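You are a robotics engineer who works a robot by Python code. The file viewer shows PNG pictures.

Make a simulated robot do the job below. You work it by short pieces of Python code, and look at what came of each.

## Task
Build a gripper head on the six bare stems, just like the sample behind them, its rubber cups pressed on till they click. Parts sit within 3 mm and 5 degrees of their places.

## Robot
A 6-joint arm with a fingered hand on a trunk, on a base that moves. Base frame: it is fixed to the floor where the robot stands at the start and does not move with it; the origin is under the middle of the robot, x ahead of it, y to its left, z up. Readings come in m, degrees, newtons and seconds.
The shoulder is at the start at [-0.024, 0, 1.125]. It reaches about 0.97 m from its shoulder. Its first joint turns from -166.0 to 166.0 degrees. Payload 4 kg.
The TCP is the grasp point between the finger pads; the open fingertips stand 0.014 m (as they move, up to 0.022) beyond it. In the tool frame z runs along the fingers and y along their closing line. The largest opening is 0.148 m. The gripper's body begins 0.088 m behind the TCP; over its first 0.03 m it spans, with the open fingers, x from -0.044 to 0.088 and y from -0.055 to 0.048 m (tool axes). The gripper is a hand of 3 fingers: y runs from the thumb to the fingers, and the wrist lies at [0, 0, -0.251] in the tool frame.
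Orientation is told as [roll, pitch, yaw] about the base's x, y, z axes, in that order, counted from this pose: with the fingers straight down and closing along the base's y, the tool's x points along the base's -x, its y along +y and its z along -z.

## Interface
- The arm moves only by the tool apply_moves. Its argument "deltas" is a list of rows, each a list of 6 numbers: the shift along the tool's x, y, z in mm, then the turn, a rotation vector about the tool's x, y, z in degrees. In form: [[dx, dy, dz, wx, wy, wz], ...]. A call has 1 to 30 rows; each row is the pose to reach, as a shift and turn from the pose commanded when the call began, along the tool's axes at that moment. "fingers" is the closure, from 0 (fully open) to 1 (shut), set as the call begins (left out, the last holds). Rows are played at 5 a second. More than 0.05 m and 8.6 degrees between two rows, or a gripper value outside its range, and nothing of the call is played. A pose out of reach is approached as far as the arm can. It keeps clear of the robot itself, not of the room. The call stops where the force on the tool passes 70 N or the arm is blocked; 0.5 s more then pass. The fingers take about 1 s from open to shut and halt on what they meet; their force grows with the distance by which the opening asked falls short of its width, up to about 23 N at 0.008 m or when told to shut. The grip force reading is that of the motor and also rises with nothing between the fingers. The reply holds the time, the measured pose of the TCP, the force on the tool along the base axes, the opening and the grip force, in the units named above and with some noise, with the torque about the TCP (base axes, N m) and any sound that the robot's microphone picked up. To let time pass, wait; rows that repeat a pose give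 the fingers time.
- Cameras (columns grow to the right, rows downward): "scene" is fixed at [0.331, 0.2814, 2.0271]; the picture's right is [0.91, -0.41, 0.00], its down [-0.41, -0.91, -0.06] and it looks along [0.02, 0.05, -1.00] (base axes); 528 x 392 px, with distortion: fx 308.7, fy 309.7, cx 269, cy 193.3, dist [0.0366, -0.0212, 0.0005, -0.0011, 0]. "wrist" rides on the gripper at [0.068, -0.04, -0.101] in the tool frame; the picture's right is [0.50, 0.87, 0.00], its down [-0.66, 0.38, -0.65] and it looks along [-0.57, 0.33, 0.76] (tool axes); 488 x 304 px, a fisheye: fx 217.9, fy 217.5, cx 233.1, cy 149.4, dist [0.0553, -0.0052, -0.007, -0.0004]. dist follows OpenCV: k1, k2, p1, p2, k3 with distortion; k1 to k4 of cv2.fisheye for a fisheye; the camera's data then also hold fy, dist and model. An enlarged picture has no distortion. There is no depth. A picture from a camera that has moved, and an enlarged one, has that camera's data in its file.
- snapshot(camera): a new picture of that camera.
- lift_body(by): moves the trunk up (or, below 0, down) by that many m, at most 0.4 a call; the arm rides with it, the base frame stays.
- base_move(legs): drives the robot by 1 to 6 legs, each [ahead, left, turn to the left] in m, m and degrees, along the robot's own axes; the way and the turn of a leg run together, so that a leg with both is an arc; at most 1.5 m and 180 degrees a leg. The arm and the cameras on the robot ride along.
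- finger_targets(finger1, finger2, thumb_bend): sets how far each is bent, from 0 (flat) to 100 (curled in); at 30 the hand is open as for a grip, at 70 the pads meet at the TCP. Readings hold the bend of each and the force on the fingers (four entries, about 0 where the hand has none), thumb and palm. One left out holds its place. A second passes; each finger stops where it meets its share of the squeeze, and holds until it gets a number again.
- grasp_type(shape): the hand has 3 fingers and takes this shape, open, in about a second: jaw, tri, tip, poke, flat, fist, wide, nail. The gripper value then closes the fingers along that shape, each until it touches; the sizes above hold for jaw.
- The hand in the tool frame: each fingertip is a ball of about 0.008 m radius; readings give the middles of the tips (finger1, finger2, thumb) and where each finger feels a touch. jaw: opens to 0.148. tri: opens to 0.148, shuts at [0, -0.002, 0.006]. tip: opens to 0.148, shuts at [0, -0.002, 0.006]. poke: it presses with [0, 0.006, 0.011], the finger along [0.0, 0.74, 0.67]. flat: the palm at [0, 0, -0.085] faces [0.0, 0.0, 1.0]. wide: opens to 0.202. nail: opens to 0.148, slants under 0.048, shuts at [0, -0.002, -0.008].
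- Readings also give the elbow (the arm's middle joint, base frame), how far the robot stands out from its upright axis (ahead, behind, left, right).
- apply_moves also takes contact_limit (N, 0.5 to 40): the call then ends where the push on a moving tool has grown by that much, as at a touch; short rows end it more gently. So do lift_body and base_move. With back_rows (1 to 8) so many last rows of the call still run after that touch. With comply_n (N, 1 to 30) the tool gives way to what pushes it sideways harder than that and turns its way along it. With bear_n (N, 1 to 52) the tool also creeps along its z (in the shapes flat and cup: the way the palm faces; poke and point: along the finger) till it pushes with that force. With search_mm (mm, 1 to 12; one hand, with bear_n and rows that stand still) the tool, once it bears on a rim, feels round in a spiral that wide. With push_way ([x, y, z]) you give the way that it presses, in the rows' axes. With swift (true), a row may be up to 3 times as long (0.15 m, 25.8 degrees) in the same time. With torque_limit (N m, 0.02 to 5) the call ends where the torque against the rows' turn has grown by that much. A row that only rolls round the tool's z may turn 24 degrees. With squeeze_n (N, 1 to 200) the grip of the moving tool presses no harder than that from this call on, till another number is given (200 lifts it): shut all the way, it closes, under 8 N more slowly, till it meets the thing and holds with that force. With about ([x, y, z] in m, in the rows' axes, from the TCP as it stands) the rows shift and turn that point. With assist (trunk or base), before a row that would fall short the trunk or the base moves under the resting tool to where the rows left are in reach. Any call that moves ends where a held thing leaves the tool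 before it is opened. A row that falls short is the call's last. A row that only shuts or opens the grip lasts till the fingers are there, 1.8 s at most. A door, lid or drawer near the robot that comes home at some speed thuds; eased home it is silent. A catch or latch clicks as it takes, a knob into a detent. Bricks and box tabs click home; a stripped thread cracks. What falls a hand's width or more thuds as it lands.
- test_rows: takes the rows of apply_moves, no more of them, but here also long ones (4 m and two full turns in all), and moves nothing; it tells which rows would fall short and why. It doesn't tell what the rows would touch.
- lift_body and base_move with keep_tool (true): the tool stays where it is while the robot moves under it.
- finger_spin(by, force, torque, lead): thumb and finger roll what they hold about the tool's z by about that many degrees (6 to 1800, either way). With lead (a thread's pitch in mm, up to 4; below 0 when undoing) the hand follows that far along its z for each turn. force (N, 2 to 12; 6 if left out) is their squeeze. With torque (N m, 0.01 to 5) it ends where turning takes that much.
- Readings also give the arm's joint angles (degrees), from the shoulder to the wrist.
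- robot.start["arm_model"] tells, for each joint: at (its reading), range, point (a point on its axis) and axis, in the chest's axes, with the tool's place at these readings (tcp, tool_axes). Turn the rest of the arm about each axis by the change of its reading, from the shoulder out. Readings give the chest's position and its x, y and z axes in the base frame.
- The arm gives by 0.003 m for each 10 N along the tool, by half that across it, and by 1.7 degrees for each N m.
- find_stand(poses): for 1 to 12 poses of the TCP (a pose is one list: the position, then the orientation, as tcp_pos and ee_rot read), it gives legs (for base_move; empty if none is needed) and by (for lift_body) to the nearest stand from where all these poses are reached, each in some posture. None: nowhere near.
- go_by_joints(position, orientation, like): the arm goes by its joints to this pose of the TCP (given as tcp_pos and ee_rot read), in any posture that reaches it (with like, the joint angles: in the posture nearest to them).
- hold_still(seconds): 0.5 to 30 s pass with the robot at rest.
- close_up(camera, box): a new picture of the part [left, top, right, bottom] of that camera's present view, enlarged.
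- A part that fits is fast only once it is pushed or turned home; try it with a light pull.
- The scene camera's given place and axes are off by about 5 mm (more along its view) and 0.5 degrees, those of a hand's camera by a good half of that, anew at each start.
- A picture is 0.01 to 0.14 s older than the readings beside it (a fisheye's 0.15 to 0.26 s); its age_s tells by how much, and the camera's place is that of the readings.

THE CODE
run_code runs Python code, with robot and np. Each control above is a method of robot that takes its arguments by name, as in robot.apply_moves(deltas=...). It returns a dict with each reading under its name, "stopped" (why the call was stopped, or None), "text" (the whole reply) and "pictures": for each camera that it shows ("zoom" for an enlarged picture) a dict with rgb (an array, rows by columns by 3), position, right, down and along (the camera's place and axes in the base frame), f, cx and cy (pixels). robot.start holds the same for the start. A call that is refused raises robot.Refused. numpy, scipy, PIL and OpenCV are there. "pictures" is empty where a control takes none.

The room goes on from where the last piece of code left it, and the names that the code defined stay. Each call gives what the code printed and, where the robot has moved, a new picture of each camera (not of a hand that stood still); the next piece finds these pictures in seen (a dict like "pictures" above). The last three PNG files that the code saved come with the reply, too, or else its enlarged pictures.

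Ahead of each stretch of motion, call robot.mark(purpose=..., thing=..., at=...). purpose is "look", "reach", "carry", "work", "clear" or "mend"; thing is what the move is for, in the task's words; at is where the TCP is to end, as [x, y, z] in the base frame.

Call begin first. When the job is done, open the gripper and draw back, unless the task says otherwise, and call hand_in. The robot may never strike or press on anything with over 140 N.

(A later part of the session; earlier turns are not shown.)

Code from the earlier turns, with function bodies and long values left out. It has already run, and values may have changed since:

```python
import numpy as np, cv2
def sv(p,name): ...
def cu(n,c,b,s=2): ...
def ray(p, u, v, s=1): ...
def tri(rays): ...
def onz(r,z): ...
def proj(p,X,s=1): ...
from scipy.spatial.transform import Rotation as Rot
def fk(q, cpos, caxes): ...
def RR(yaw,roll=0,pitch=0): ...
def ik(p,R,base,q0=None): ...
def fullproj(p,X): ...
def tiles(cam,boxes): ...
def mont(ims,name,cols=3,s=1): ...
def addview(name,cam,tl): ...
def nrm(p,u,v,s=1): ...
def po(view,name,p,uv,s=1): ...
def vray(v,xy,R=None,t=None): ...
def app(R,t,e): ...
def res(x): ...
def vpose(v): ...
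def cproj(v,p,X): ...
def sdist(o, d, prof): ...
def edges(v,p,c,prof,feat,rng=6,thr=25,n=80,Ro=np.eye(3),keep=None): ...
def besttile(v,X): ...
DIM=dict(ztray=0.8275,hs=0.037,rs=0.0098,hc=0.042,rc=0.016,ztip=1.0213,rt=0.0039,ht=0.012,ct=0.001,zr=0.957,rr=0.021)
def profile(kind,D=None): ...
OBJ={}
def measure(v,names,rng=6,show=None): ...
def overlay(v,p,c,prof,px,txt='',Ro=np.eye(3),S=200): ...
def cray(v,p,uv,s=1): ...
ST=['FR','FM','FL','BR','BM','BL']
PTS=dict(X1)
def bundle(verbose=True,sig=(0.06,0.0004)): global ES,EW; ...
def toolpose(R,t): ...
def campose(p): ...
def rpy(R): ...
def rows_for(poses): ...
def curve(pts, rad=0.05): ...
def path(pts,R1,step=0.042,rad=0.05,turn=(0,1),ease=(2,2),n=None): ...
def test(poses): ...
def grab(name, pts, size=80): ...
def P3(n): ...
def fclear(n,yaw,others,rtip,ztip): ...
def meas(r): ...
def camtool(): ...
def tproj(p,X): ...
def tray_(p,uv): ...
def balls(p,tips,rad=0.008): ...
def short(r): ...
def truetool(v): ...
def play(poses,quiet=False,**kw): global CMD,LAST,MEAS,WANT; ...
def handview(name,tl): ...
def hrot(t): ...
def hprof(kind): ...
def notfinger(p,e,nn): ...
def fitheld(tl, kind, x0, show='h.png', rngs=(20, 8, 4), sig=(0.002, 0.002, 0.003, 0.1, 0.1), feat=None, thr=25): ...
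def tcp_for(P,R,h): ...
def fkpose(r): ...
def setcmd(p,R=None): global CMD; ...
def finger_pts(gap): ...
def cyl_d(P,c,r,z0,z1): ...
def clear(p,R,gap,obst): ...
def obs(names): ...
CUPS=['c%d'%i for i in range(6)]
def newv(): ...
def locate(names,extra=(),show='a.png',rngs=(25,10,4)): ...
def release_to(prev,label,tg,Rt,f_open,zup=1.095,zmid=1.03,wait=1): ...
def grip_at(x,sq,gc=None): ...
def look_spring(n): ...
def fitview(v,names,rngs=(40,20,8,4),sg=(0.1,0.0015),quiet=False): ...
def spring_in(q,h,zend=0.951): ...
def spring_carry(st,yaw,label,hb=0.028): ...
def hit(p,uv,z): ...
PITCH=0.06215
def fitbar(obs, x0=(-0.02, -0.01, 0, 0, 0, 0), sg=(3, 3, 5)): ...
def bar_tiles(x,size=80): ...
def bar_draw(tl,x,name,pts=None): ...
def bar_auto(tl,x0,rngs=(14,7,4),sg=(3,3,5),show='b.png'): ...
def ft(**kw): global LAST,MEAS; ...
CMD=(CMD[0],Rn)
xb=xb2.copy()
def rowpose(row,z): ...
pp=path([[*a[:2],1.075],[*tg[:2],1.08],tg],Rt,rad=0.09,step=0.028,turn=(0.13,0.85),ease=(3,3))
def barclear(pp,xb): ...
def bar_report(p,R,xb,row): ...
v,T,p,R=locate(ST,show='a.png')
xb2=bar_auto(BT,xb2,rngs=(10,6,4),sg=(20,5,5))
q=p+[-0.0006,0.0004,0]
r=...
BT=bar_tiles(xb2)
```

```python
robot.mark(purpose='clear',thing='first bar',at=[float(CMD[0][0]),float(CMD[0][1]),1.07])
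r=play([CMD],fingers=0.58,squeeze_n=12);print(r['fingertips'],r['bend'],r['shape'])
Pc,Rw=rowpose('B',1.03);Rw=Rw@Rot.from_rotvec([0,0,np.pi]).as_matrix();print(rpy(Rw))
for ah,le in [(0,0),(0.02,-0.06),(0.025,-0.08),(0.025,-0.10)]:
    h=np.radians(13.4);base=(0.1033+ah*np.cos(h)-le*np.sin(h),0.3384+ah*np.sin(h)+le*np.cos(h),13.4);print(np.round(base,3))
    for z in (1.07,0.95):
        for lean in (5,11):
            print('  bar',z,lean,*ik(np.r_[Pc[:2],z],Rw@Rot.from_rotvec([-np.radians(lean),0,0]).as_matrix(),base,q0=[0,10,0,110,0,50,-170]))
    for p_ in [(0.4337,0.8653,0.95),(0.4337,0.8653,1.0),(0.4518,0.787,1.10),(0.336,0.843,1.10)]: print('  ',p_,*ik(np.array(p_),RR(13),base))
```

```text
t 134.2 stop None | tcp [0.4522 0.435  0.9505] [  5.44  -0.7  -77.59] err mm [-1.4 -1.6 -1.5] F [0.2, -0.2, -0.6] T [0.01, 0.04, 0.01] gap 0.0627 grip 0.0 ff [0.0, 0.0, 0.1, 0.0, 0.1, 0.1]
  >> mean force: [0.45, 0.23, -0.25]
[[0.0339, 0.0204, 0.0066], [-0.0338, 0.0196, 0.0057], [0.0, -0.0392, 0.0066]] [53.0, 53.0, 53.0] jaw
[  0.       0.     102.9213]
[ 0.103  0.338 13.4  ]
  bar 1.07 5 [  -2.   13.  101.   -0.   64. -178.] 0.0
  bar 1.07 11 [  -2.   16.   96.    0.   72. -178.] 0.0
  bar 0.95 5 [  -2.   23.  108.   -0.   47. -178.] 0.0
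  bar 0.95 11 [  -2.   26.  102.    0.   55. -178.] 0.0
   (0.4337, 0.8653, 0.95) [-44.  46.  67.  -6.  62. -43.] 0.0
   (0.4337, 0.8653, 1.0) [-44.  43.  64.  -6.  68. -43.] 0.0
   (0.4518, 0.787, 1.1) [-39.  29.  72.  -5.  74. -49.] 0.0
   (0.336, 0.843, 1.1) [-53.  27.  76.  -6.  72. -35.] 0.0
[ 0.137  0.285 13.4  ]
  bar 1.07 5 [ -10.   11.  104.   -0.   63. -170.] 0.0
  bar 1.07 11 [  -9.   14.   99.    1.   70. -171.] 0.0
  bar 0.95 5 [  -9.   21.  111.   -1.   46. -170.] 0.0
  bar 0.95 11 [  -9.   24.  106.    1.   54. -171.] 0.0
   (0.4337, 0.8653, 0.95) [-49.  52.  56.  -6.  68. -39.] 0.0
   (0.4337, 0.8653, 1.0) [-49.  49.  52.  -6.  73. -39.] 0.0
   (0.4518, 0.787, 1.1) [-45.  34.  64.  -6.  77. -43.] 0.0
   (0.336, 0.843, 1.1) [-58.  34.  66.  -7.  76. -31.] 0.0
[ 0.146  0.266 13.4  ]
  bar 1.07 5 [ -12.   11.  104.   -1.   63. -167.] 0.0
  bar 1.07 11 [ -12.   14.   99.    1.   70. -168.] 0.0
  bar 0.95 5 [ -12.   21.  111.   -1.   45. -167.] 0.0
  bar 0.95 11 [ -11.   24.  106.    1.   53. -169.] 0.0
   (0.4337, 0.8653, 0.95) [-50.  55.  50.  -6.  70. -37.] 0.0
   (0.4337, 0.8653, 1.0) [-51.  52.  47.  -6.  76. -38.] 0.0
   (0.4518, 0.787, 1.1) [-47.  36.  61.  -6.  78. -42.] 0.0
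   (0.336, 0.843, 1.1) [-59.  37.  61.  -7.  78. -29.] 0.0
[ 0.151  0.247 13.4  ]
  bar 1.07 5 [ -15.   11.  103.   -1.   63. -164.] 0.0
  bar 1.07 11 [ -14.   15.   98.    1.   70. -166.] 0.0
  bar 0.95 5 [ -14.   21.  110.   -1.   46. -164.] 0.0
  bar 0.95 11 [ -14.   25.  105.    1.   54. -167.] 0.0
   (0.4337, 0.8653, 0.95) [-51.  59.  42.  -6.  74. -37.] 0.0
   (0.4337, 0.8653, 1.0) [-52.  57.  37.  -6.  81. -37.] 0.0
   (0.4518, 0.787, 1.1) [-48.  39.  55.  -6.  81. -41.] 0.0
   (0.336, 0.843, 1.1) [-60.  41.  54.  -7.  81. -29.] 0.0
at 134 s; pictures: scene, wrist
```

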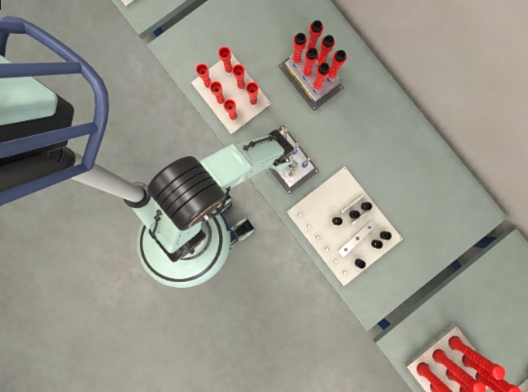

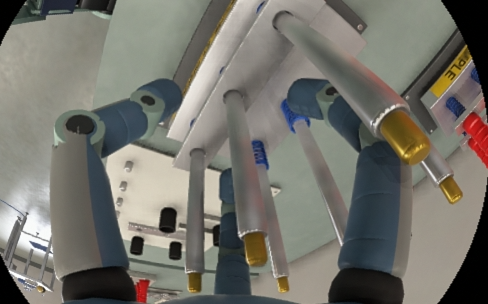

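```python
a_,m_,c_=[PTS['h2'+k] for k in 'abc'];yb=np.degrees(np.arctan2(*(c_-a_)[1::-1]));bc2=(a_+m_+c_)/3
Rt=RR(yb)@Rot.from_rotvec([np.radians(2.0),0,0]).as_matrix()
tg=tcp_for([*bc2[:2],0.89],Rt,np.array([0,-0.009,0.006]))
sh=np.array([0.039,-0.078,0])
robot.mark(purpose='reach',thing='second bar',at=[float(tg[0]),float(tg[1]),0.843])
a=CMD[0];pre=tg-sh+[0,0,0.03]
pp=path([[*a[:2],1.10],[*(pre[:2]+[-0.02,0.05]),1.08],pre],Rt,rad=0.05,turn=(0.25,0.95),ease=(2,2))
ob=[(OBJ[n][1],0.006,0.85,DIM['ztip']) for n in ST]+obs(CUPS)
print([round(clear(p,R,0.064,ob)*1000) for p,R in pp])
r=play(pp)
cu('c','scene',[245,125,333,190],2)
r=robot.base_move(legs=[[0.02,-0.085,0]]);LAST=r;print(r['text'])
a=meas(r);MEAS=((a[0]+np.array(r['tcp_pos']))/2,a[1]);CMD=MEAS;print(MEAS[0],rpy(MEAS[1]),tg)
```

```text
[8, 10, 14, 31, 54, 64, 64, 60, 60, 72, 91, 115, 137, 152, 139, 111, 83, 58, 47]
t 138.4 stop None | tcp [0.5649 0.1394 0.9223] [-1.98 -0.14 17.61] err mm [-0.7 -2.5 -3.4] F [-0.4, -0.2, 0.4] T [0.01, -0.01, 0.0] gap 0.0616 grip 0.0 ff [0.0, 0.1, 0.0, 0.0, 0.0, 0.0]
time_s: 140.1
tcp_pos: [0.6034, 0.0597, 0.9238]
ee_rot: [-2.0, -0.2, 17.6]
ft_force: [0.8, 0.1, -0.3]
wrist_torque: [-0.01, 0.02, 0.02]
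finger_gap: 0.0616
grip_force: 0.1
shape: jaw
bend: [53.0, 53.0, 53.0]
finger forces: [0.0, 0.0, 0.0, 0.0, 0.1, 0.0]
fingertips: [[0.0339, 0.0204, 0.0066], [-0.0338, 0.0196, 0.0057], [0.0, -0.0392, 0.0066]]
joint angles: [35.4, 30.9, 0.0, 100.0, 4.5, 41.5, -132.8]
elbow: [0.3639, 0.1828, 1.4025]
trunk travel left (down, up): [-0.275, 0.042]
robot x, y, heading: [0.141, 0.2607, 13.4]
stands out: [0.47, 0.278, 0.354, 0.379]
chest position: [0.0889, 0.2507, 1.1293]
chest axes: [[0.9645, 0.2286, -0.1324], [-0.2306, 0.973, 0.0003], [0.1289, 0.0303, 0.9912]]
[0.6034 0.0602 0.9229] [-1.9211 -0.085  17.7087] [0.6047 0.0639 0.8957]
at 140 s; pictures: scene, wrist, c.png
```

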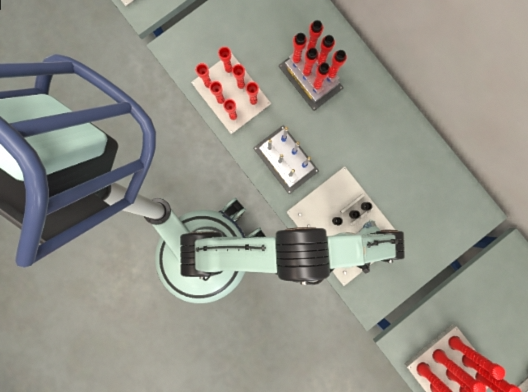

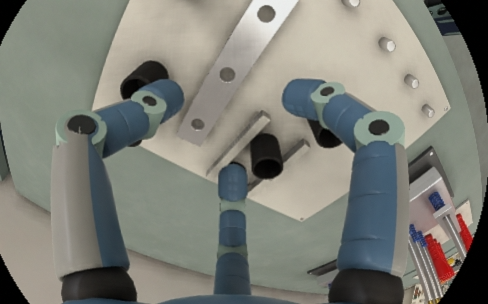

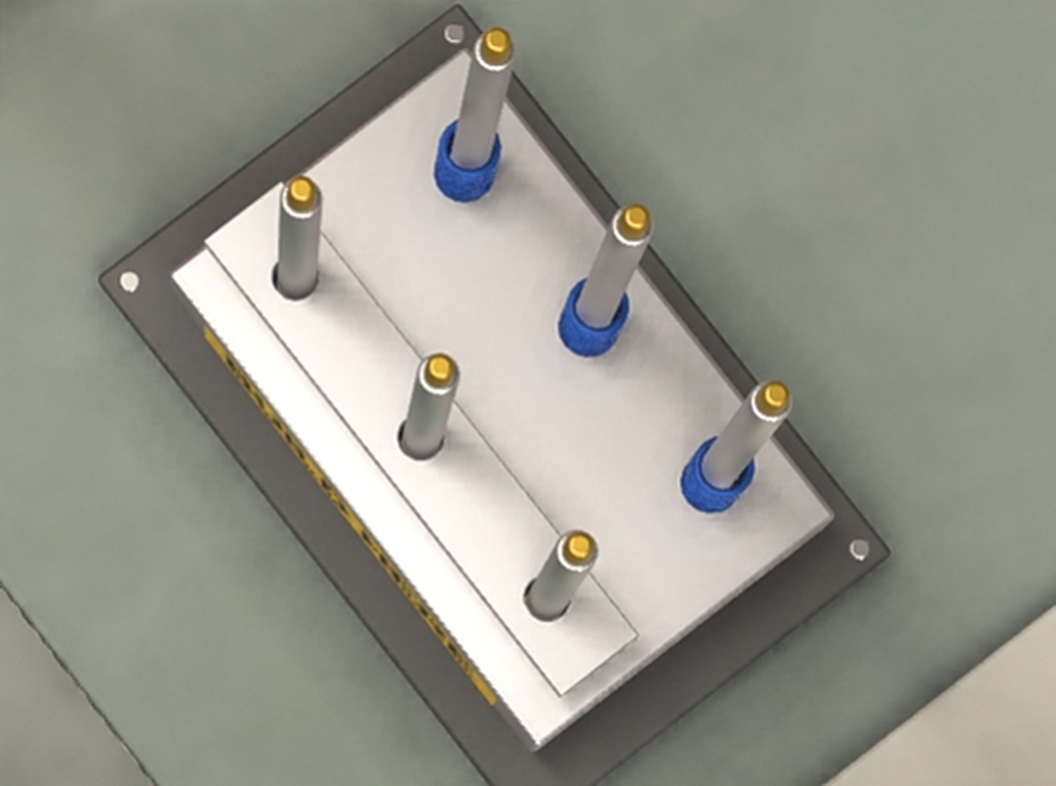

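```python
Rc=RR(17.63)@Rot.from_rotvec([np.radians(2.0),0,0]).as_matrix();CMD=(MEAS[0],Rc)
x0=np.r_[Rc.T@(bc2-MEAS[0]),-0.035,0,0];BT=bar_tiles(x0,60);xb=bar_auto(BT,x0,rngs=(30,20,10,4),sg=(20,.2,5),show='a.png')
bc=CMD[0]+CMD[1]@xb[:3];yb=rpy(CMD[1]@Rot.from_rotvec(xb[3:]).as_matrix())[2];print(bc,yb)
Rt=RR(yb)@Rot.from_rotvec([np.radians(2.0),0,0]).as_matrix()
tg=tcp_for([*bc[:2],0.8365+0.014],Rt,np.array([0,-0.0088,0.006]));print(tg,clear(tg-[0,0,0.014],Rt,0.054,obs(CUPS)))
r=play(path([[*tg[:2],0.88],tg],Rt,step=0.016,rad=0.02,ease=(1.5,2)),fingers=0.64);print(r['fingertips'],r['bend'])
x0=np.array([0,-0.0095,0.020,-0.035,0,0]);BT=bar_tiles(x0);xb=bar_auto(BT,x0,rngs=(25,14,7,4),sg=(20,.2,5))
```

```text
bar centre [-1.24 -4.91 87.12] rot [-1.61  0.08 -0.05] n 263 med 0.24
[0.607 0.053 0.836] 17.676167839298333
[0.6042 0.0616 0.8562] 0.014743665872168287
t 141.7 stop None | tcp [0.6053 0.0627 0.8572] [-1.98 -0.15 17.62] err mm [1.1 1.1 1. ] F [-0.6, -0.1, -1.1] T [-0.02, 0.03, -0.01] gap 0.0522 grip 0.0 ff [0.0, 0.1, 0.0, 0.0, 0.0, 0.0]
[[0.0289, 0.0171, 0.0052], [-0.0303, 0.0173, 0.0052], [0.0003, -0.0355, 0.0063]] [56.0, 56.0, 56.0]
bar centre [ 0.46 -7.34 21.43] rot [-1.5   0.16 -0.04] n 238 med 0.3
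at 142 s; pictures: scene, wrist, a.png, b.png
```

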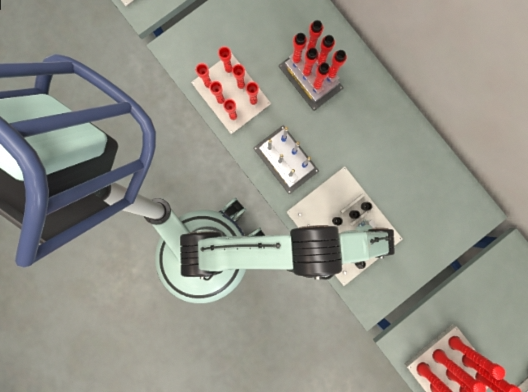

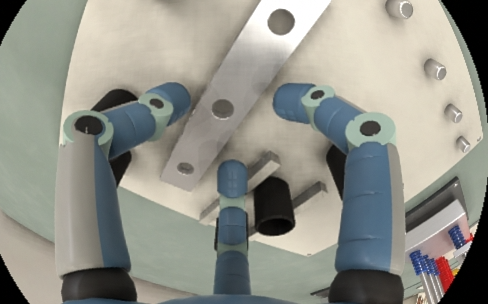

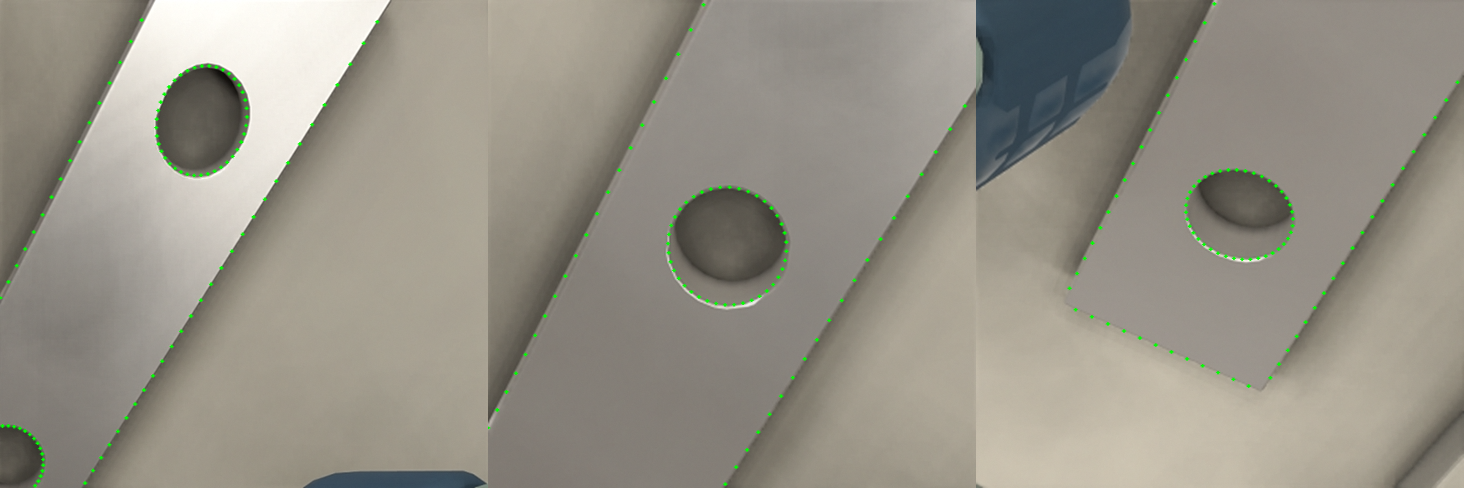

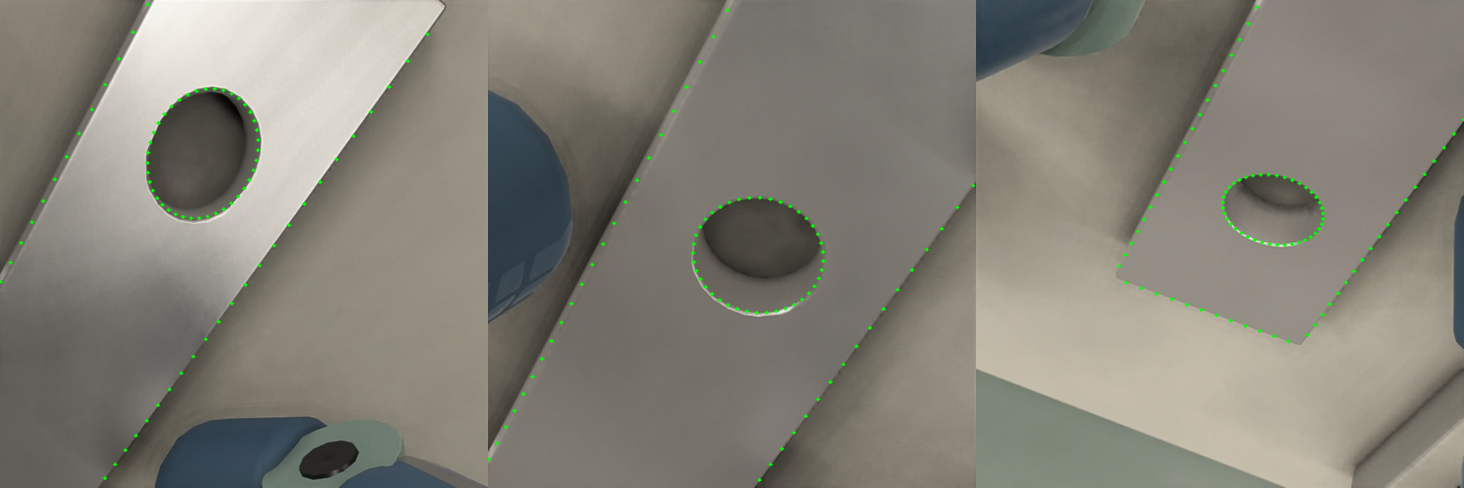

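```python
Rt=CMD[1]@Rot.from_rotvec([np.radians(0.4),0,0]).as_matrix()
q=CMD[0]+CMD[1]@[0.0004,0.001,0]
r=play([(q+[0,0,-k],Rt) for k in (0.004,0.009,0.013,0.0148,0.0153,0.0153)],contact_limit=8,squeeze_n=9);print(r['fingertips'],r['bend'])
x0=np.array([0,-0.009,0.007,-0.04,0,0]);BT=bar_tiles(x0);xb=bar_auto(BT,x0,rngs=(25,14,7,4),sg=(20,.2,5))
```

```text
t 143.3 stop None | tcp [0.6036 0.062  0.8435] [-2.24 -0.16 17.62] err mm [ 0.1 -0.5  2.6] F [-0.9, -0.6, 6.1] T [0.13, 0.04, 0.0] gap 0.0534 grip 0.0 ff [2.5, 3.0, 0.1, 0.0, 0.1, 0.0]
  >> touch: [[0.0261, 0.0204, 0.0138], [-0.0263, 0.021, 0.0138], -]
[[0.0285, 0.017, 0.0055], [-0.029, 0.0175, 0.005], [0.0003, -0.0355, 0.0063]] [56.0, 56.0, 56.0]
bar centre [-0.36 -8.41  7.03] rot [-1.86  0.07 -0.1 ] n 205 med 0.2
at 143 s; pictures: scene, wrist, b.png
```

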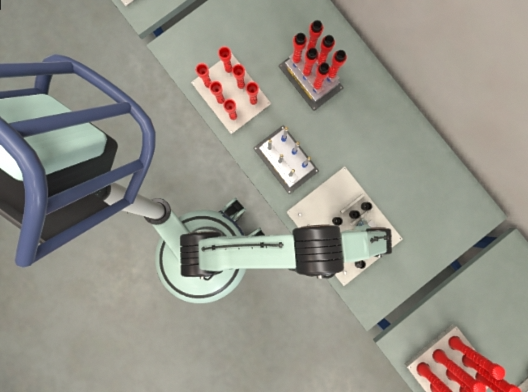

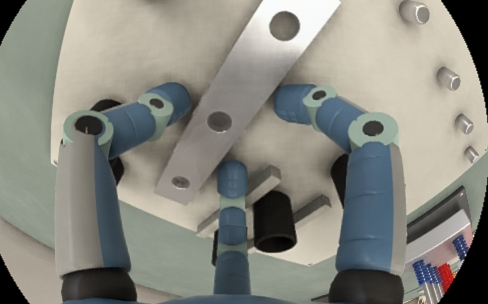

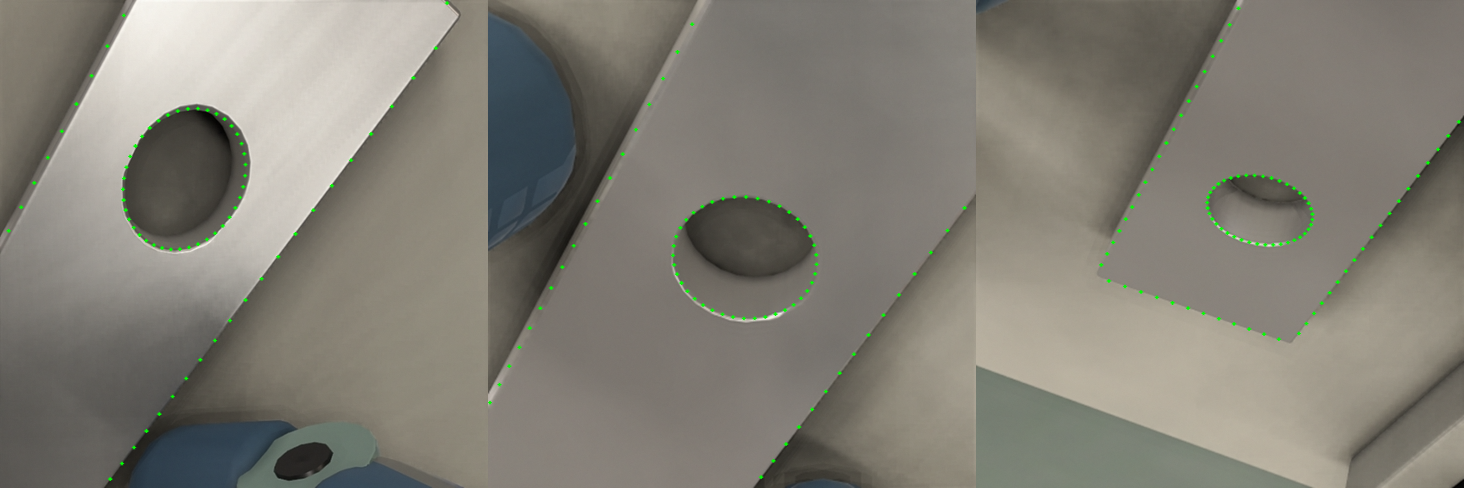

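```python
r=ft(thumb_bend=65)
x0=np.array([0,-0.004,0.007,-0.035,0,0.0]);BT=bar_tiles(x0);xb=bar_auto(BT,x0,rngs=(25,14,7,4),sg=(20,2,5))
```

```text
t 144.6 stop None | tcp [0.6042 0.0617 0.8441] [-2.32 -0.2  17.68] err mm [ 0.7 -0.7  3.2] F [0.4, -2.1, 5.7] T [0.08, 0.03, -0.04] gap 0.0365 grip 8.0 ff [5.4, 5.4, 0.1, 0.0, 5.5, 0.0]
  >> mean force: [0.06, -0.53, 5.59] / touch: [[0.0291, 0.0179, 0.0113], [-0.028, 0.0174, 0.0103], [-0.0001, -0.0177, 0.0078]]
  tips [[0.0303, 0.019, 0.0056], [-0.0289, 0.0181, 0.0054], [-0.0003, -0.0231, 0.0067]] [56.0, 56.0, 63.0]
bar centre [ 0.04 -3.69  7.28] rot [-1.56  0.24  0.04] n 198 med 0.17
at 145 s; pictures: scene, wrist, b.png
```

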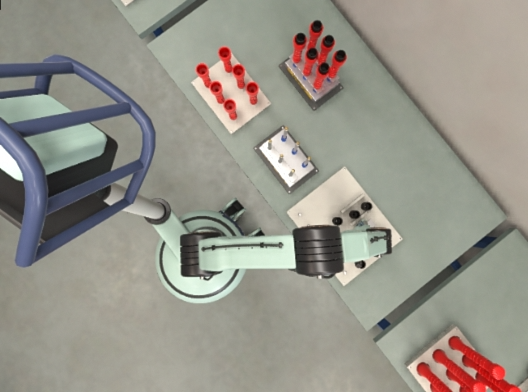

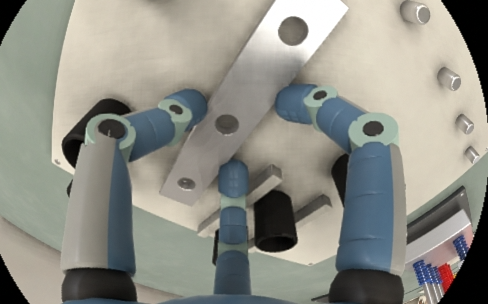

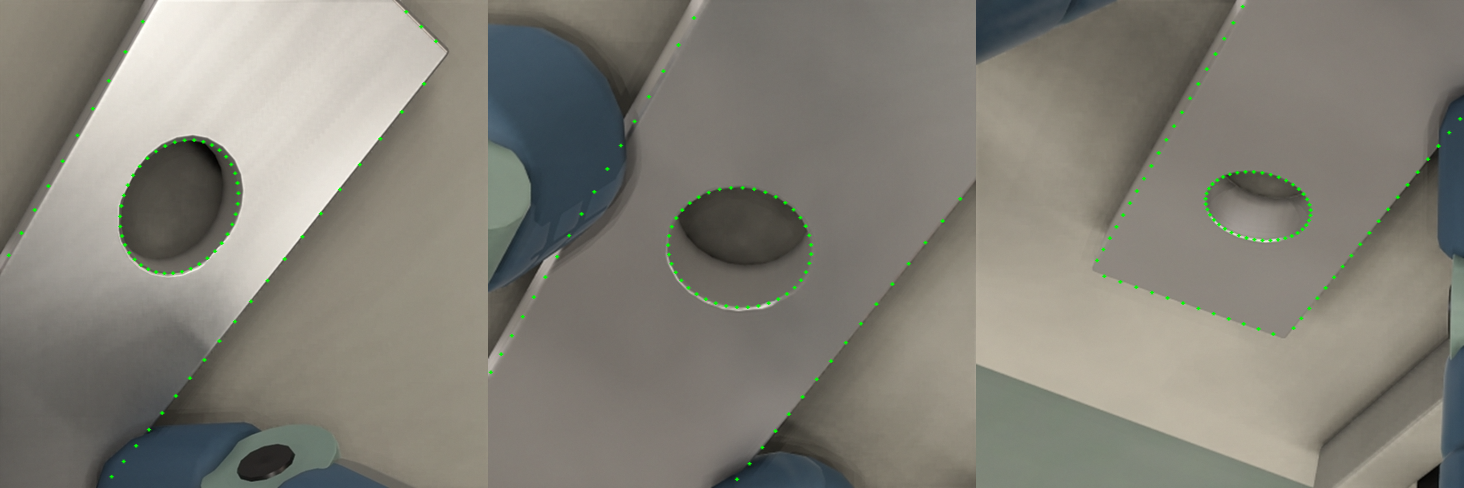

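```python
q=CMD[0].copy()
robot.mark(purpose='carry',thing='second bar onto the back row of stems',at=[0.522,0.453,0.95])
r=play([(q+[0,0,k],CMD[1]) for k in (0.002,0.005,0.010,0.015,0.016,0.016)]);print(r['fingertips'],r['bend'])
BT=bar_tiles(xb);xb2=bar_auto(BT,xb,rngs=(30,20,10,4),sg=(20,5,5))
```

```text
t 146.3 stop None | tcp [0.6042 0.0624 0.8575] [-2.4  -0.17 17.63] err mm [ 0.6 -0.1  0.6] F [-1.2, 0.7, -0.6] T [0.0, 0.0, 0.04] gap 0.0365 grip 0.0 ff [0.1, 0.1, 0.1, 0.0, 0.0, 0.1]
[[0.0311, 0.0216, 0.0057], [-0.0313, 0.0195, 0.0072], [0.0, -0.0205, 0.0066]] [54.0, 54.0, 63.0]
bar centre [-0.82  0.2  10.74] rot [2.29 0.36 1.04] n 126 med 0.16
at 146 s; pictures: scene, wrist, b.png
```

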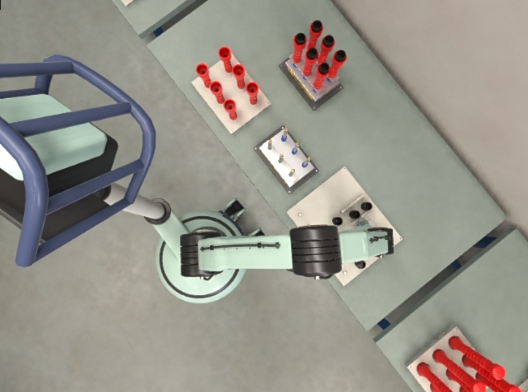

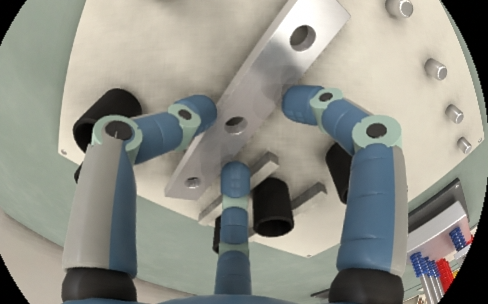

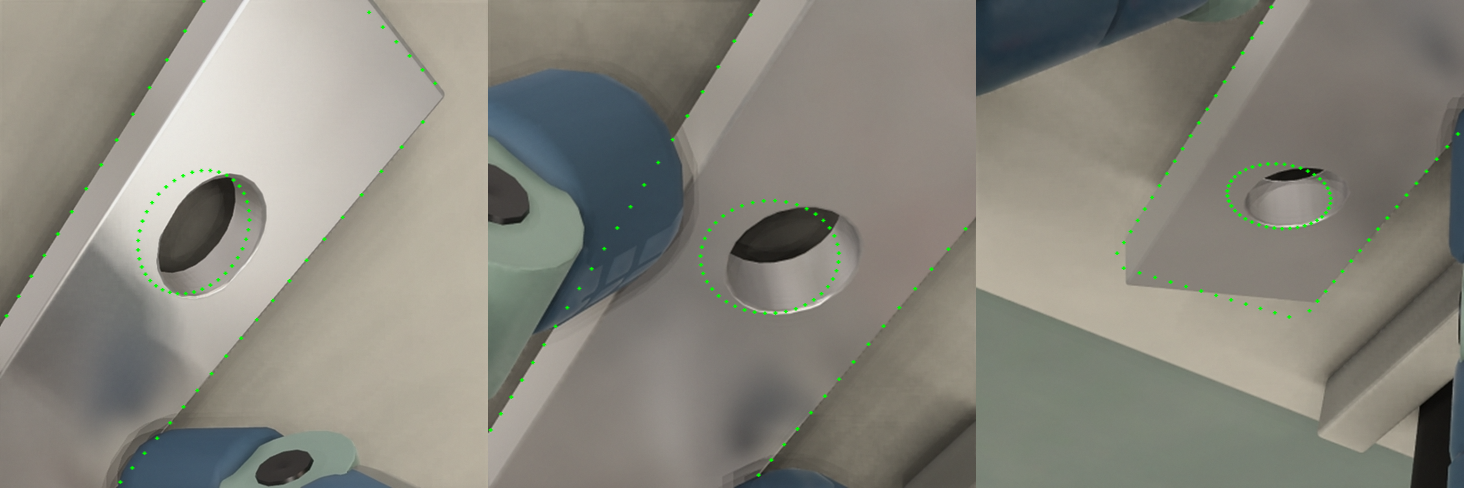

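```python
robot.mark(purpose='mend',thing='second bar, new grip',at=[float(CMD[0][0]),float(CMD[0][1]),0.843])
Rn=RR(17.67);q=CMD[0]+Rn@[0,0.006,0]
r=play([(CMD[0]+(q-CMD[0])*s,CMD[1]@Rot.from_rotvec(Rot.from_matrix(CMD[1].T@Rn).as_rotvec()*s).as_matrix()) for s in (0.2,0.6,0.9,1,1)],fingers=0.64,squeeze_n=12);print(r['fingertips'],r['bend'])
x0=np.array([0,-0.008,0.021,0,0,0]);BT=bar_tiles(x0);xb=bar_auto(BT,x0,rngs=(40,25,14,7,4),sg=(.2,.2,5))
```

```text
t 147.5 stop None | tcp [0.6028 0.0698 0.858 ] [-0.12 -0.31 17.61] err mm [1.1 1.7 1.1] F [-1.4, -0.1, -0.2] T [0.0, 0.03, 0.0] gap 0.0534 grip 0.0 ff [0.0, 0.0, 0.0, 0.1, 0.0, 0.0]
[[0.03, 0.0165, 0.0051], [-0.0299, 0.0189, 0.0051], [-0.0003, -0.0351, 0.0067]] [55.0, 56.0, 56.0]
bar centre [-0.63 -7.83 21.02] rot [0.05 0.04 2.35] n 215 med 0.14
at 148 s; pictures: scene, wrist, b.png
```

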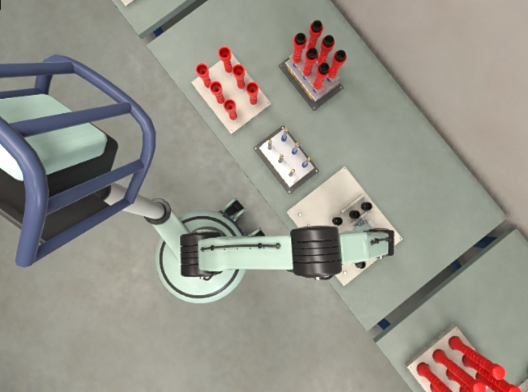

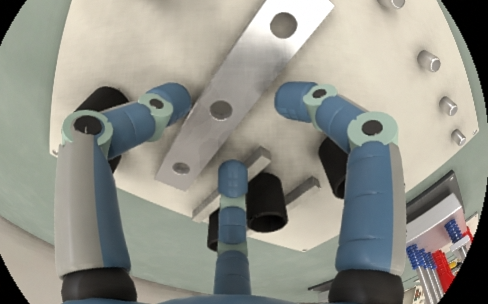

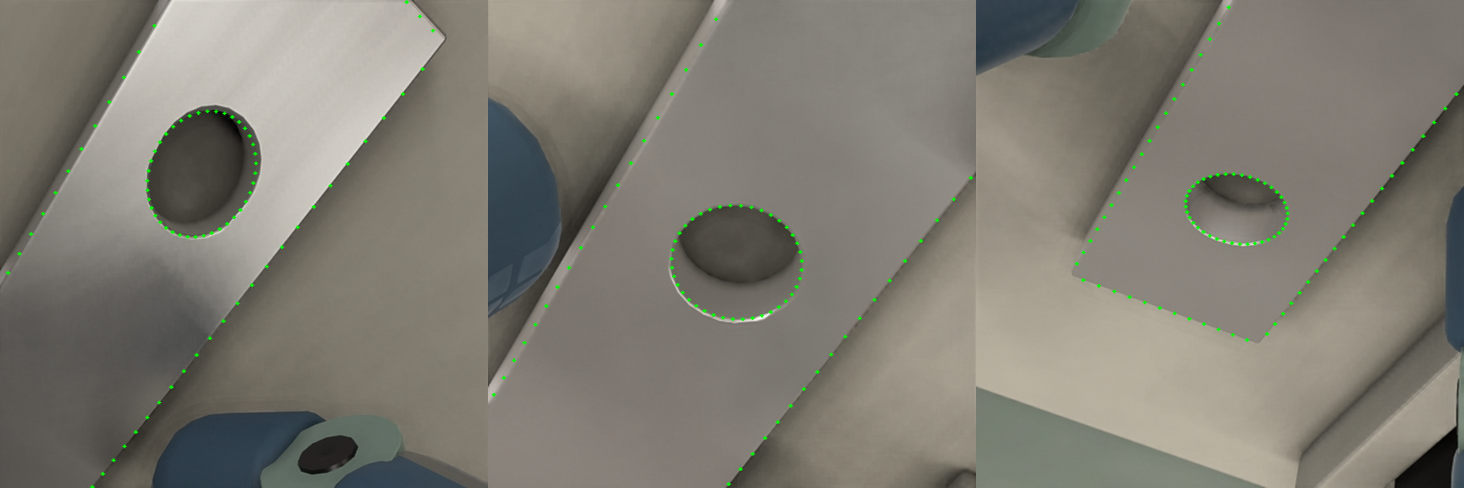

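```python
Rn=RR(rpy(CMD[1]@Rot.from_rotvec([0,0,xb[5]]).as_matrix())[2])
bc=CMD[0]+CMD[1]@xb[:3];q=tcp_for([*bc[:2],CMD[0][2]],Rn,np.array([0,-0.0088,0]))
dz=xb[2]-0.0064+0.0015
r=play([(q+[0,0,-k],Rn) for k in (0.003,0.008,dz-0.003,dz-0.001,dz,dz)],contact_limit=12);print(r['fingertips'],r['bend'])
ok=min(r['finger forces'][i] for i in (0,1))>0.3 and not r['stopped']
if ok:
    r=play([CMD]*3,fingers=0.8,squeeze_n=7.9,bear_n=4);print(r['fingertips'],r['bend']);CMD=(CMD[0],Rn)
x0=np.array([0,-0.008,0.0065,0,0,0.0]);BT=bar_tiles(x0);xb=bar_auto(BT,x0,rngs=(25,14,7,4),sg=(1,1,5))
```

```text
t 148.9 stop None | tcp [0.6027 0.0698 0.8433] [ 0.07 -0.12 15.32] err mm [0.4 0.5 2.6] F [-0.6, 0.2, 6.0] T [0.09, 0.11, 0.05] gap 0.0534 grip 0.1 ff [3.9, 1.4, 0.1, 0.1, 0.0, 0.0]
  >> touch: [[0.0294, 0.0171, 0.0151], [-0.0298, 0.0174, 0.0153], -]
[[0.03, 0.0165, 0.0051], [-0.0295, 0.0175, 0.0064], [-0.0003, -0.0351, 0.0067]] [56.0, 56.0, 56.0]
t 150.0 stop None | tcp [0.6037 0.0704 0.8427] [-0.1  -0.39 15.3 ] err mm [1.4 1.  2. ] F [-0.3, 0.6, 3.9] T [-0.01, 0.0, 0.01] gap 0.0412 grip 7.9 ff [2.8, 3.7, 0.0, 0.1, 7.2, 0.0]
  >> mean force: [-0.29, -0.23, 2.2] / touch: [[0.0173, 0.0068, 0.0054], [-0.017, 0.0076, 0.0062], [0.0002, -0.0235, 0.007]]
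[[0.0164, 0.013, 0.003], [-0.0168, 0.0137, 0.0034], [-0.0002, -0.0282, 0.005]] [64.0, 64.0, 58.0]
bar centre [ 0.11 -7.57  5.9 ] rot [ 0.46  0.11 -0.06] n 199 med 0.16
at 150 s; pictures: scene, wrist, b.png
```

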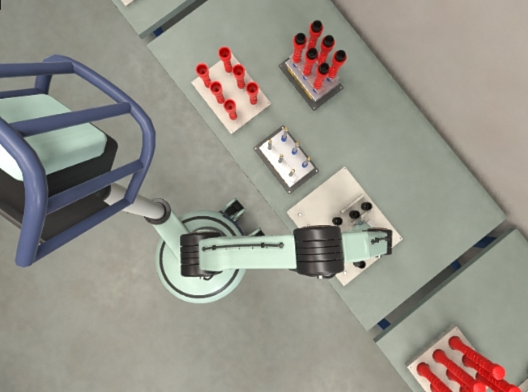

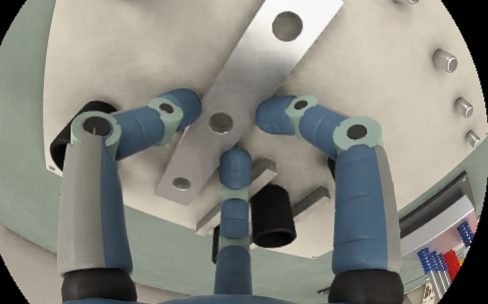

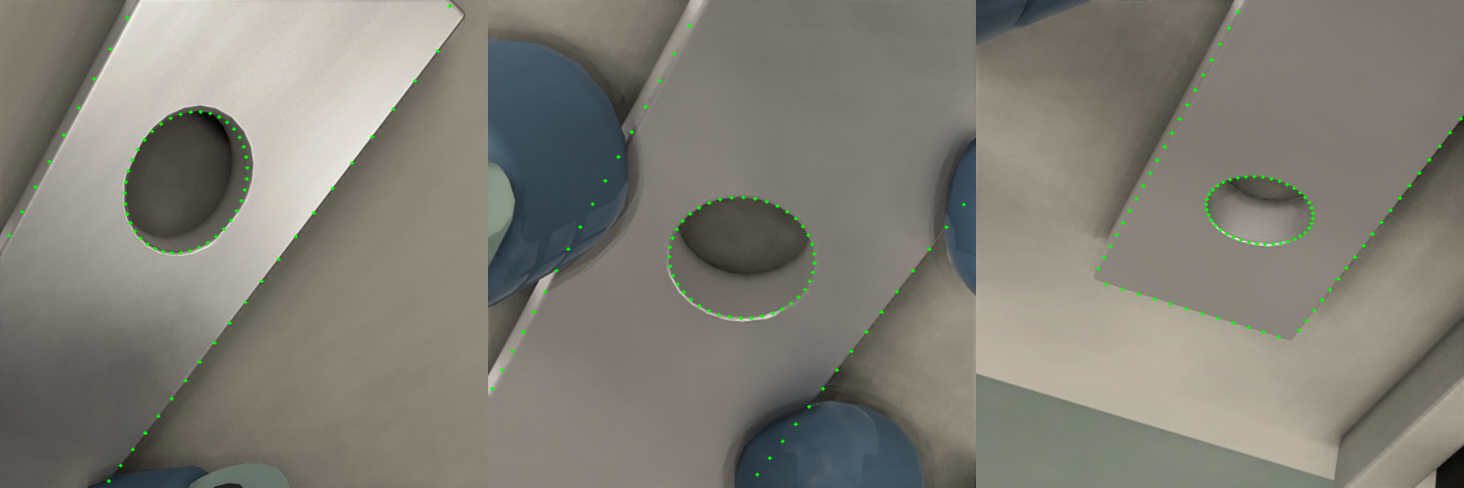

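```python
r=ft(finger1=57,finger2=57)
tips=np.array(r['fingertips']);dzf=tips[2,2]-tips[:2,2].mean();print('thumb lower by',dzf)
piv=np.array([0,-0.0296,0.0064]);P=CMD[0]+CMD[1]@piv;poses=[]
for s in (0.35,0.75,1,1,1):
    Rk=CMD[1]@Rot.from_rotvec([np.radians(5.0*s),0,0]).as_matrix();poses.append((P+[0,0,0.0012*min(1,2*s)]-Rk@piv,Rk))
r=play(poses,contact_limit=8,squeeze_n=10);print(r['fingertips'],r['bend'])
x0=np.array([0,-0.0063,0.0055,-0.08,0,0.0]);BT=bar_tiles(x0);xb=bar_auto(BT,x0,rngs=(25,14,7,4),sg=(20,1,5))
```

```text
t 151.3 stop None | tcp [0.6037 0.0702 0.8423] [-0.21 -0.36 15.34] err mm [1.3 0.8 1.6] F [0.0, 0.2, 2.4] T [-0.08, 0.0, 0.03] gap 0.0385 grip 1.3 ff [0.1, 0.0, 0.0, 0.0, 2.6, 0.0]
  >> mean force: [0.22, -0.44, 2.58] / touch: [-, -, [0.001, -0.0295, 0.0127]]
  tips [[0.0271, 0.018, 0.0016], [-0.0283, 0.0182, 0.0029], [0.0009, -0.0294, 0.0044]] [58.0, 57.0, 58.0]
thumb lower by 0.0021500000000000004
t 152.8 stop None | tcp [0.6024 0.0704 0.8415] [-4.71 -0.19 15.45] err mm [-1.2 -0.4  0.2] F [1.1, -0.5, 4.2] T [0.08, 0.02, -0.01] gap 0.0414 grip 2.4 ff [2.6, 2.2, 0.0, 0.0, 0.0, 0.0]
  >> mean force: [0.94, 0.06, 4.77] / touch: [[0.0244, 0.0241, 0.011], [-0.0244, 0.0235, 0.0123], -]
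[[0.0291, 0.02, 0.0014], [-0.0285, 0.0194, 0.0036], [0.0005, -0.0277, 0.0052]] [56.0, 57.0, 58.0]
bar centre [ 0.25 -5.47  5.08] rot [-4.23  0.27  0.39] n 214 med 0.2
at 153 s; pictures: scene, wrist, b.png
```

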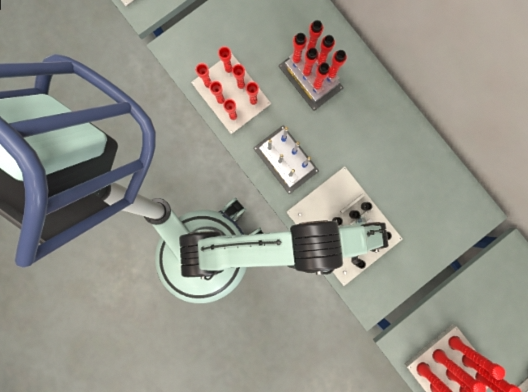

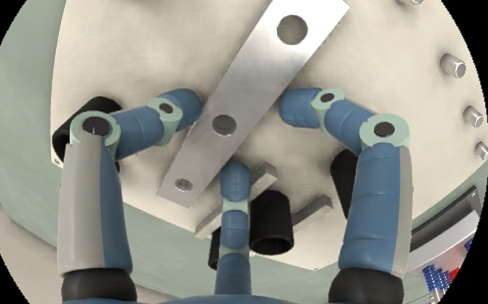

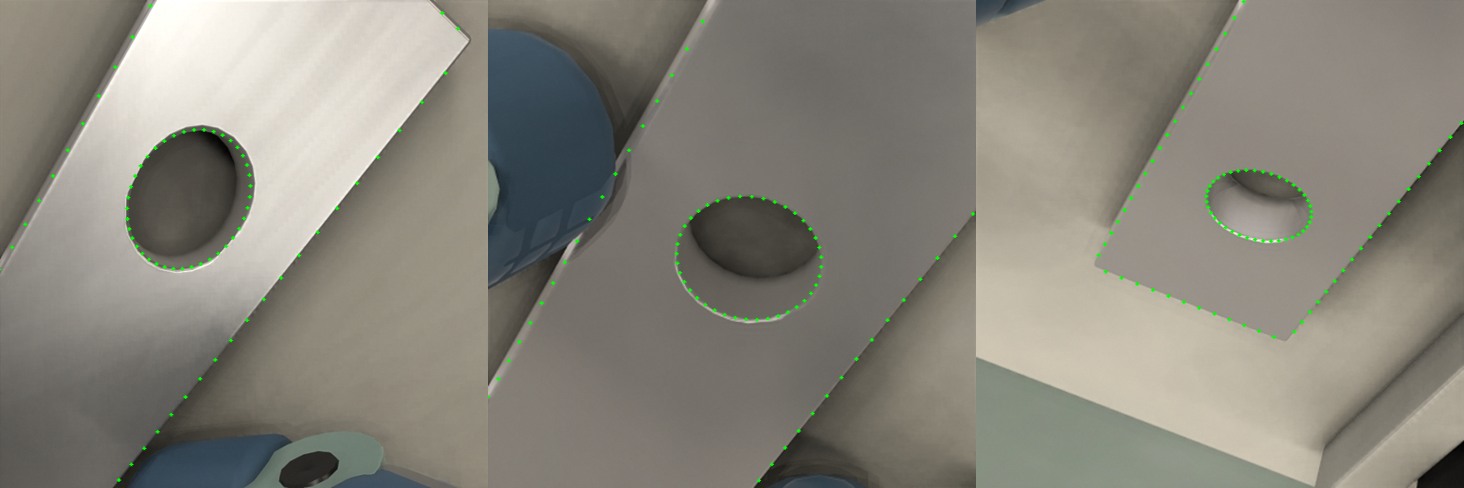

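```python
r=ft(thumb_bend=69)
x0=np.array([0,-0.001,0.006,-0.075,0,0.0]);BT=bar_tiles(x0);xb=bar_auto(BT,x0,rngs=(25,14,7,4),sg=(20,2,5))
```

```text
t 154.1 stop None | tcp [0.603  0.0684 0.844 ] [-5.55 -0.22 15.31] err mm [-0.6 -2.4  2.7] F [0.8, -3.1, 12.5] T [-0.4, -0.08, -0.09] gap 0.0383 grip 5.9 ff [0.2, 0.1, 0.1, 0.0, 12.3, 0.1]
  >> mean force: [-0.26, -2.3, 8.2] / touch: [-, -, [0.0012, -0.0255, 0.0181]]
  tips [[0.0305, 0.0197, 0.0034], [-0.0271, 0.0208, 0.0027], [0.0003, -0.0235, 0.0107]] [56.0, 56.0, 66.0]
bar centre [-0.12 -1.08  7.61] rot [-4.74  0.15  0.05] n 206 med 0.2
at 154 s; pictures: scene, wrist, b.png
```

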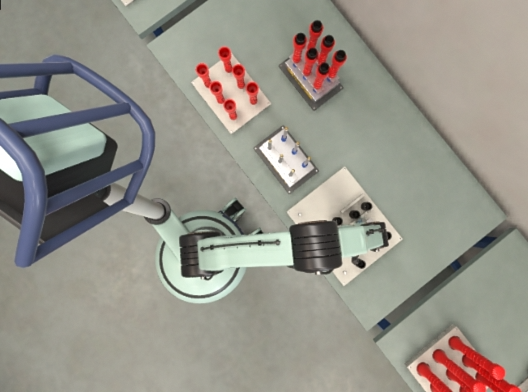

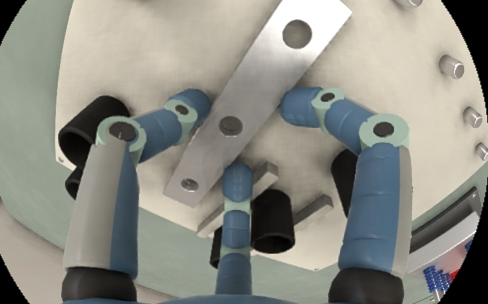

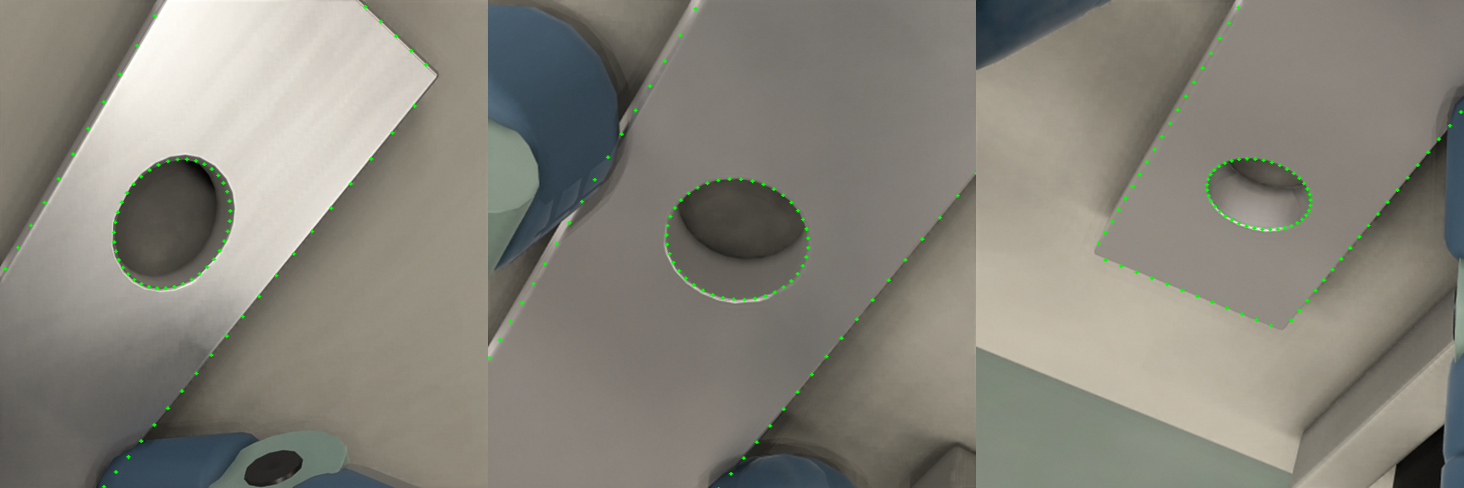

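```python
piv=np.array([0,-0.0296,0.0064]);P=CMD[0]+CMD[1]@piv;Rr=CMD[1].copy();poses=[]
for s in (0.3,0.7,1,1,1,1,1):
    Rk=Rr@Rot.from_rotvec([np.radians(-4.3*s),0,0]).as_matrix();poses.append((P+[0,0,-0.0010*s]-Rk@piv,Rk))
r=play(poses,fingers=0.8,squeeze_n=7.9);print(r['fingertips'],r['bend'])
x0=np.array([0,-0.005,0.0065,-0.01,0,0.0]);BT=bar_tiles(x0);xb=bar_auto(BT,x0,rngs=(30,20,10,4),sg=(20,2,5))
```

```text
t 155.9 stop None | tcp [0.6034 0.0684 0.8455] [-1.12 -0.31 15.4 ] err mm [-0.3 -2.1  3. ] F [0.7, -1.5, 10.7] T [-0.22, -0.04, 0.02] gap 0.0267 grip 0.9 ff [5.0, 4.7, 0.1, 0.0, 18.6, 0.0]
  >> mean force: [-0.08, -2.55, 12.54] / touch: [[0.0245, 0.0134, 0.0099], [-0.0236, 0.0138, 0.0087], [0.0004, -0.0195, 0.0132]]
[[0.0241, 0.0185, 0.0062], [-0.0239, 0.0188, 0.0061], [-0.0002, -0.0227, 0.0091]] [58.0, 58.0, 66.0]
bar centre [-0.01 -1.13  8.65] rot [ 0.84  0.28 -0.12] n 205 med 0.22
at 156 s; pictures: scene, wrist, b.png
```

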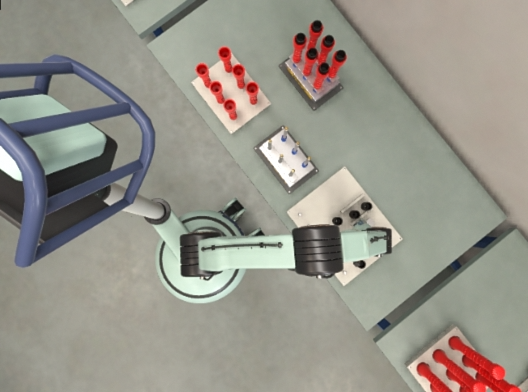

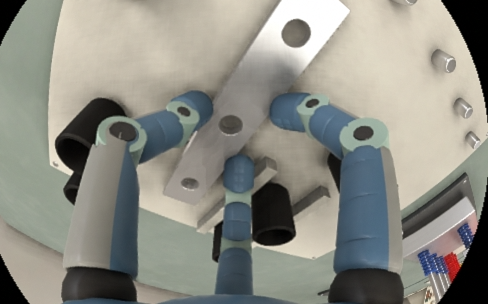

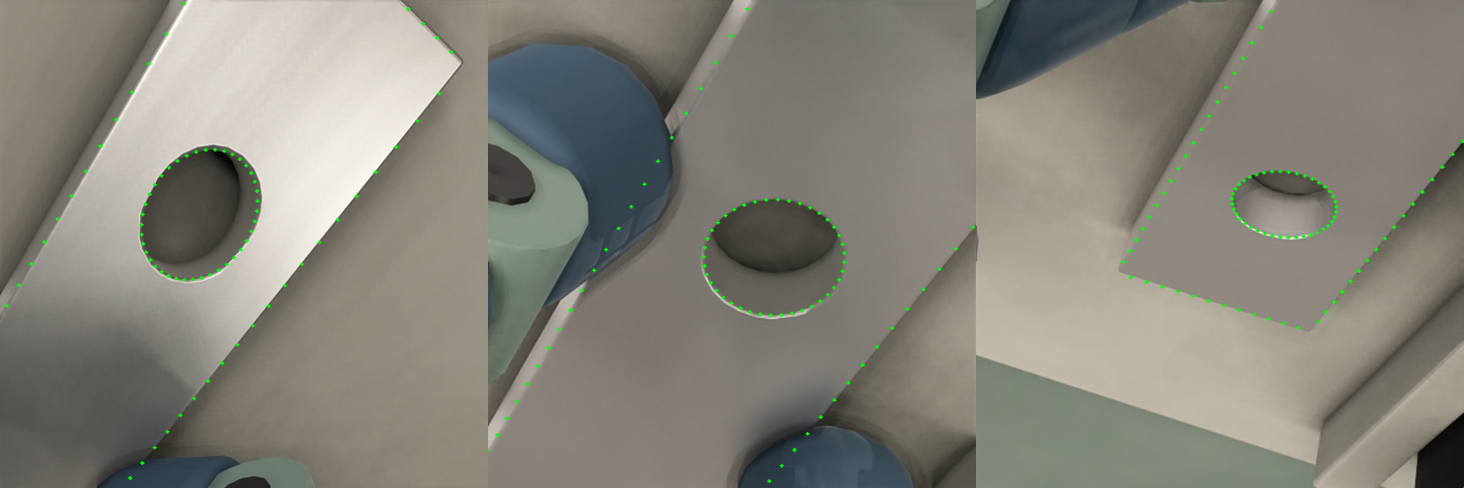

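```python
q=CMD[0].copy()
r=play([(q+[0,0,k],CMD[1]) for k in (0.0015,0.003,0.0035,0.004,0.005,0.007,0.009,0.009,0.009,0.009)]);print(r['fingertips'],r['bend'])
BT=bar_tiles(xb);xb2=bar_auto(BT,xb,rngs=(30,20,10,4),sg=(20,5,5))
```

```text
t 158.0 stop None | tcp [0.6029 0.0692 0.8487] [-0.6  -0.18 15.46] err mm [-0.8 -1.3 -2.8] F [0.1, 0.4, 0.6] T [0.02, -0.04, 0.05] gap 0.0229 grip 0.3 ff [3.8, 4.4, 0.0, 0.1, 7.3, 0.0]
  >> mean force: [-0.24, -0.35, 0.23] / touch: [[0.025, 0.0149, 0.0152], [-0.0245, 0.0149, 0.0152], [-0.0003, -0.0157, 0.0094]]
[[0.0238, 0.0183, 0.0071], [-0.0239, 0.0191, 0.0067], [0.0002, -0.0198, 0.0093]] [58.0, 58.0, 67.0]
bar centre [-0.14  0.46 10.82] rot [7.75 0.1  0.11] n 203 med 0.18
at 158 s; pictures: scene, wrist, b.png
```

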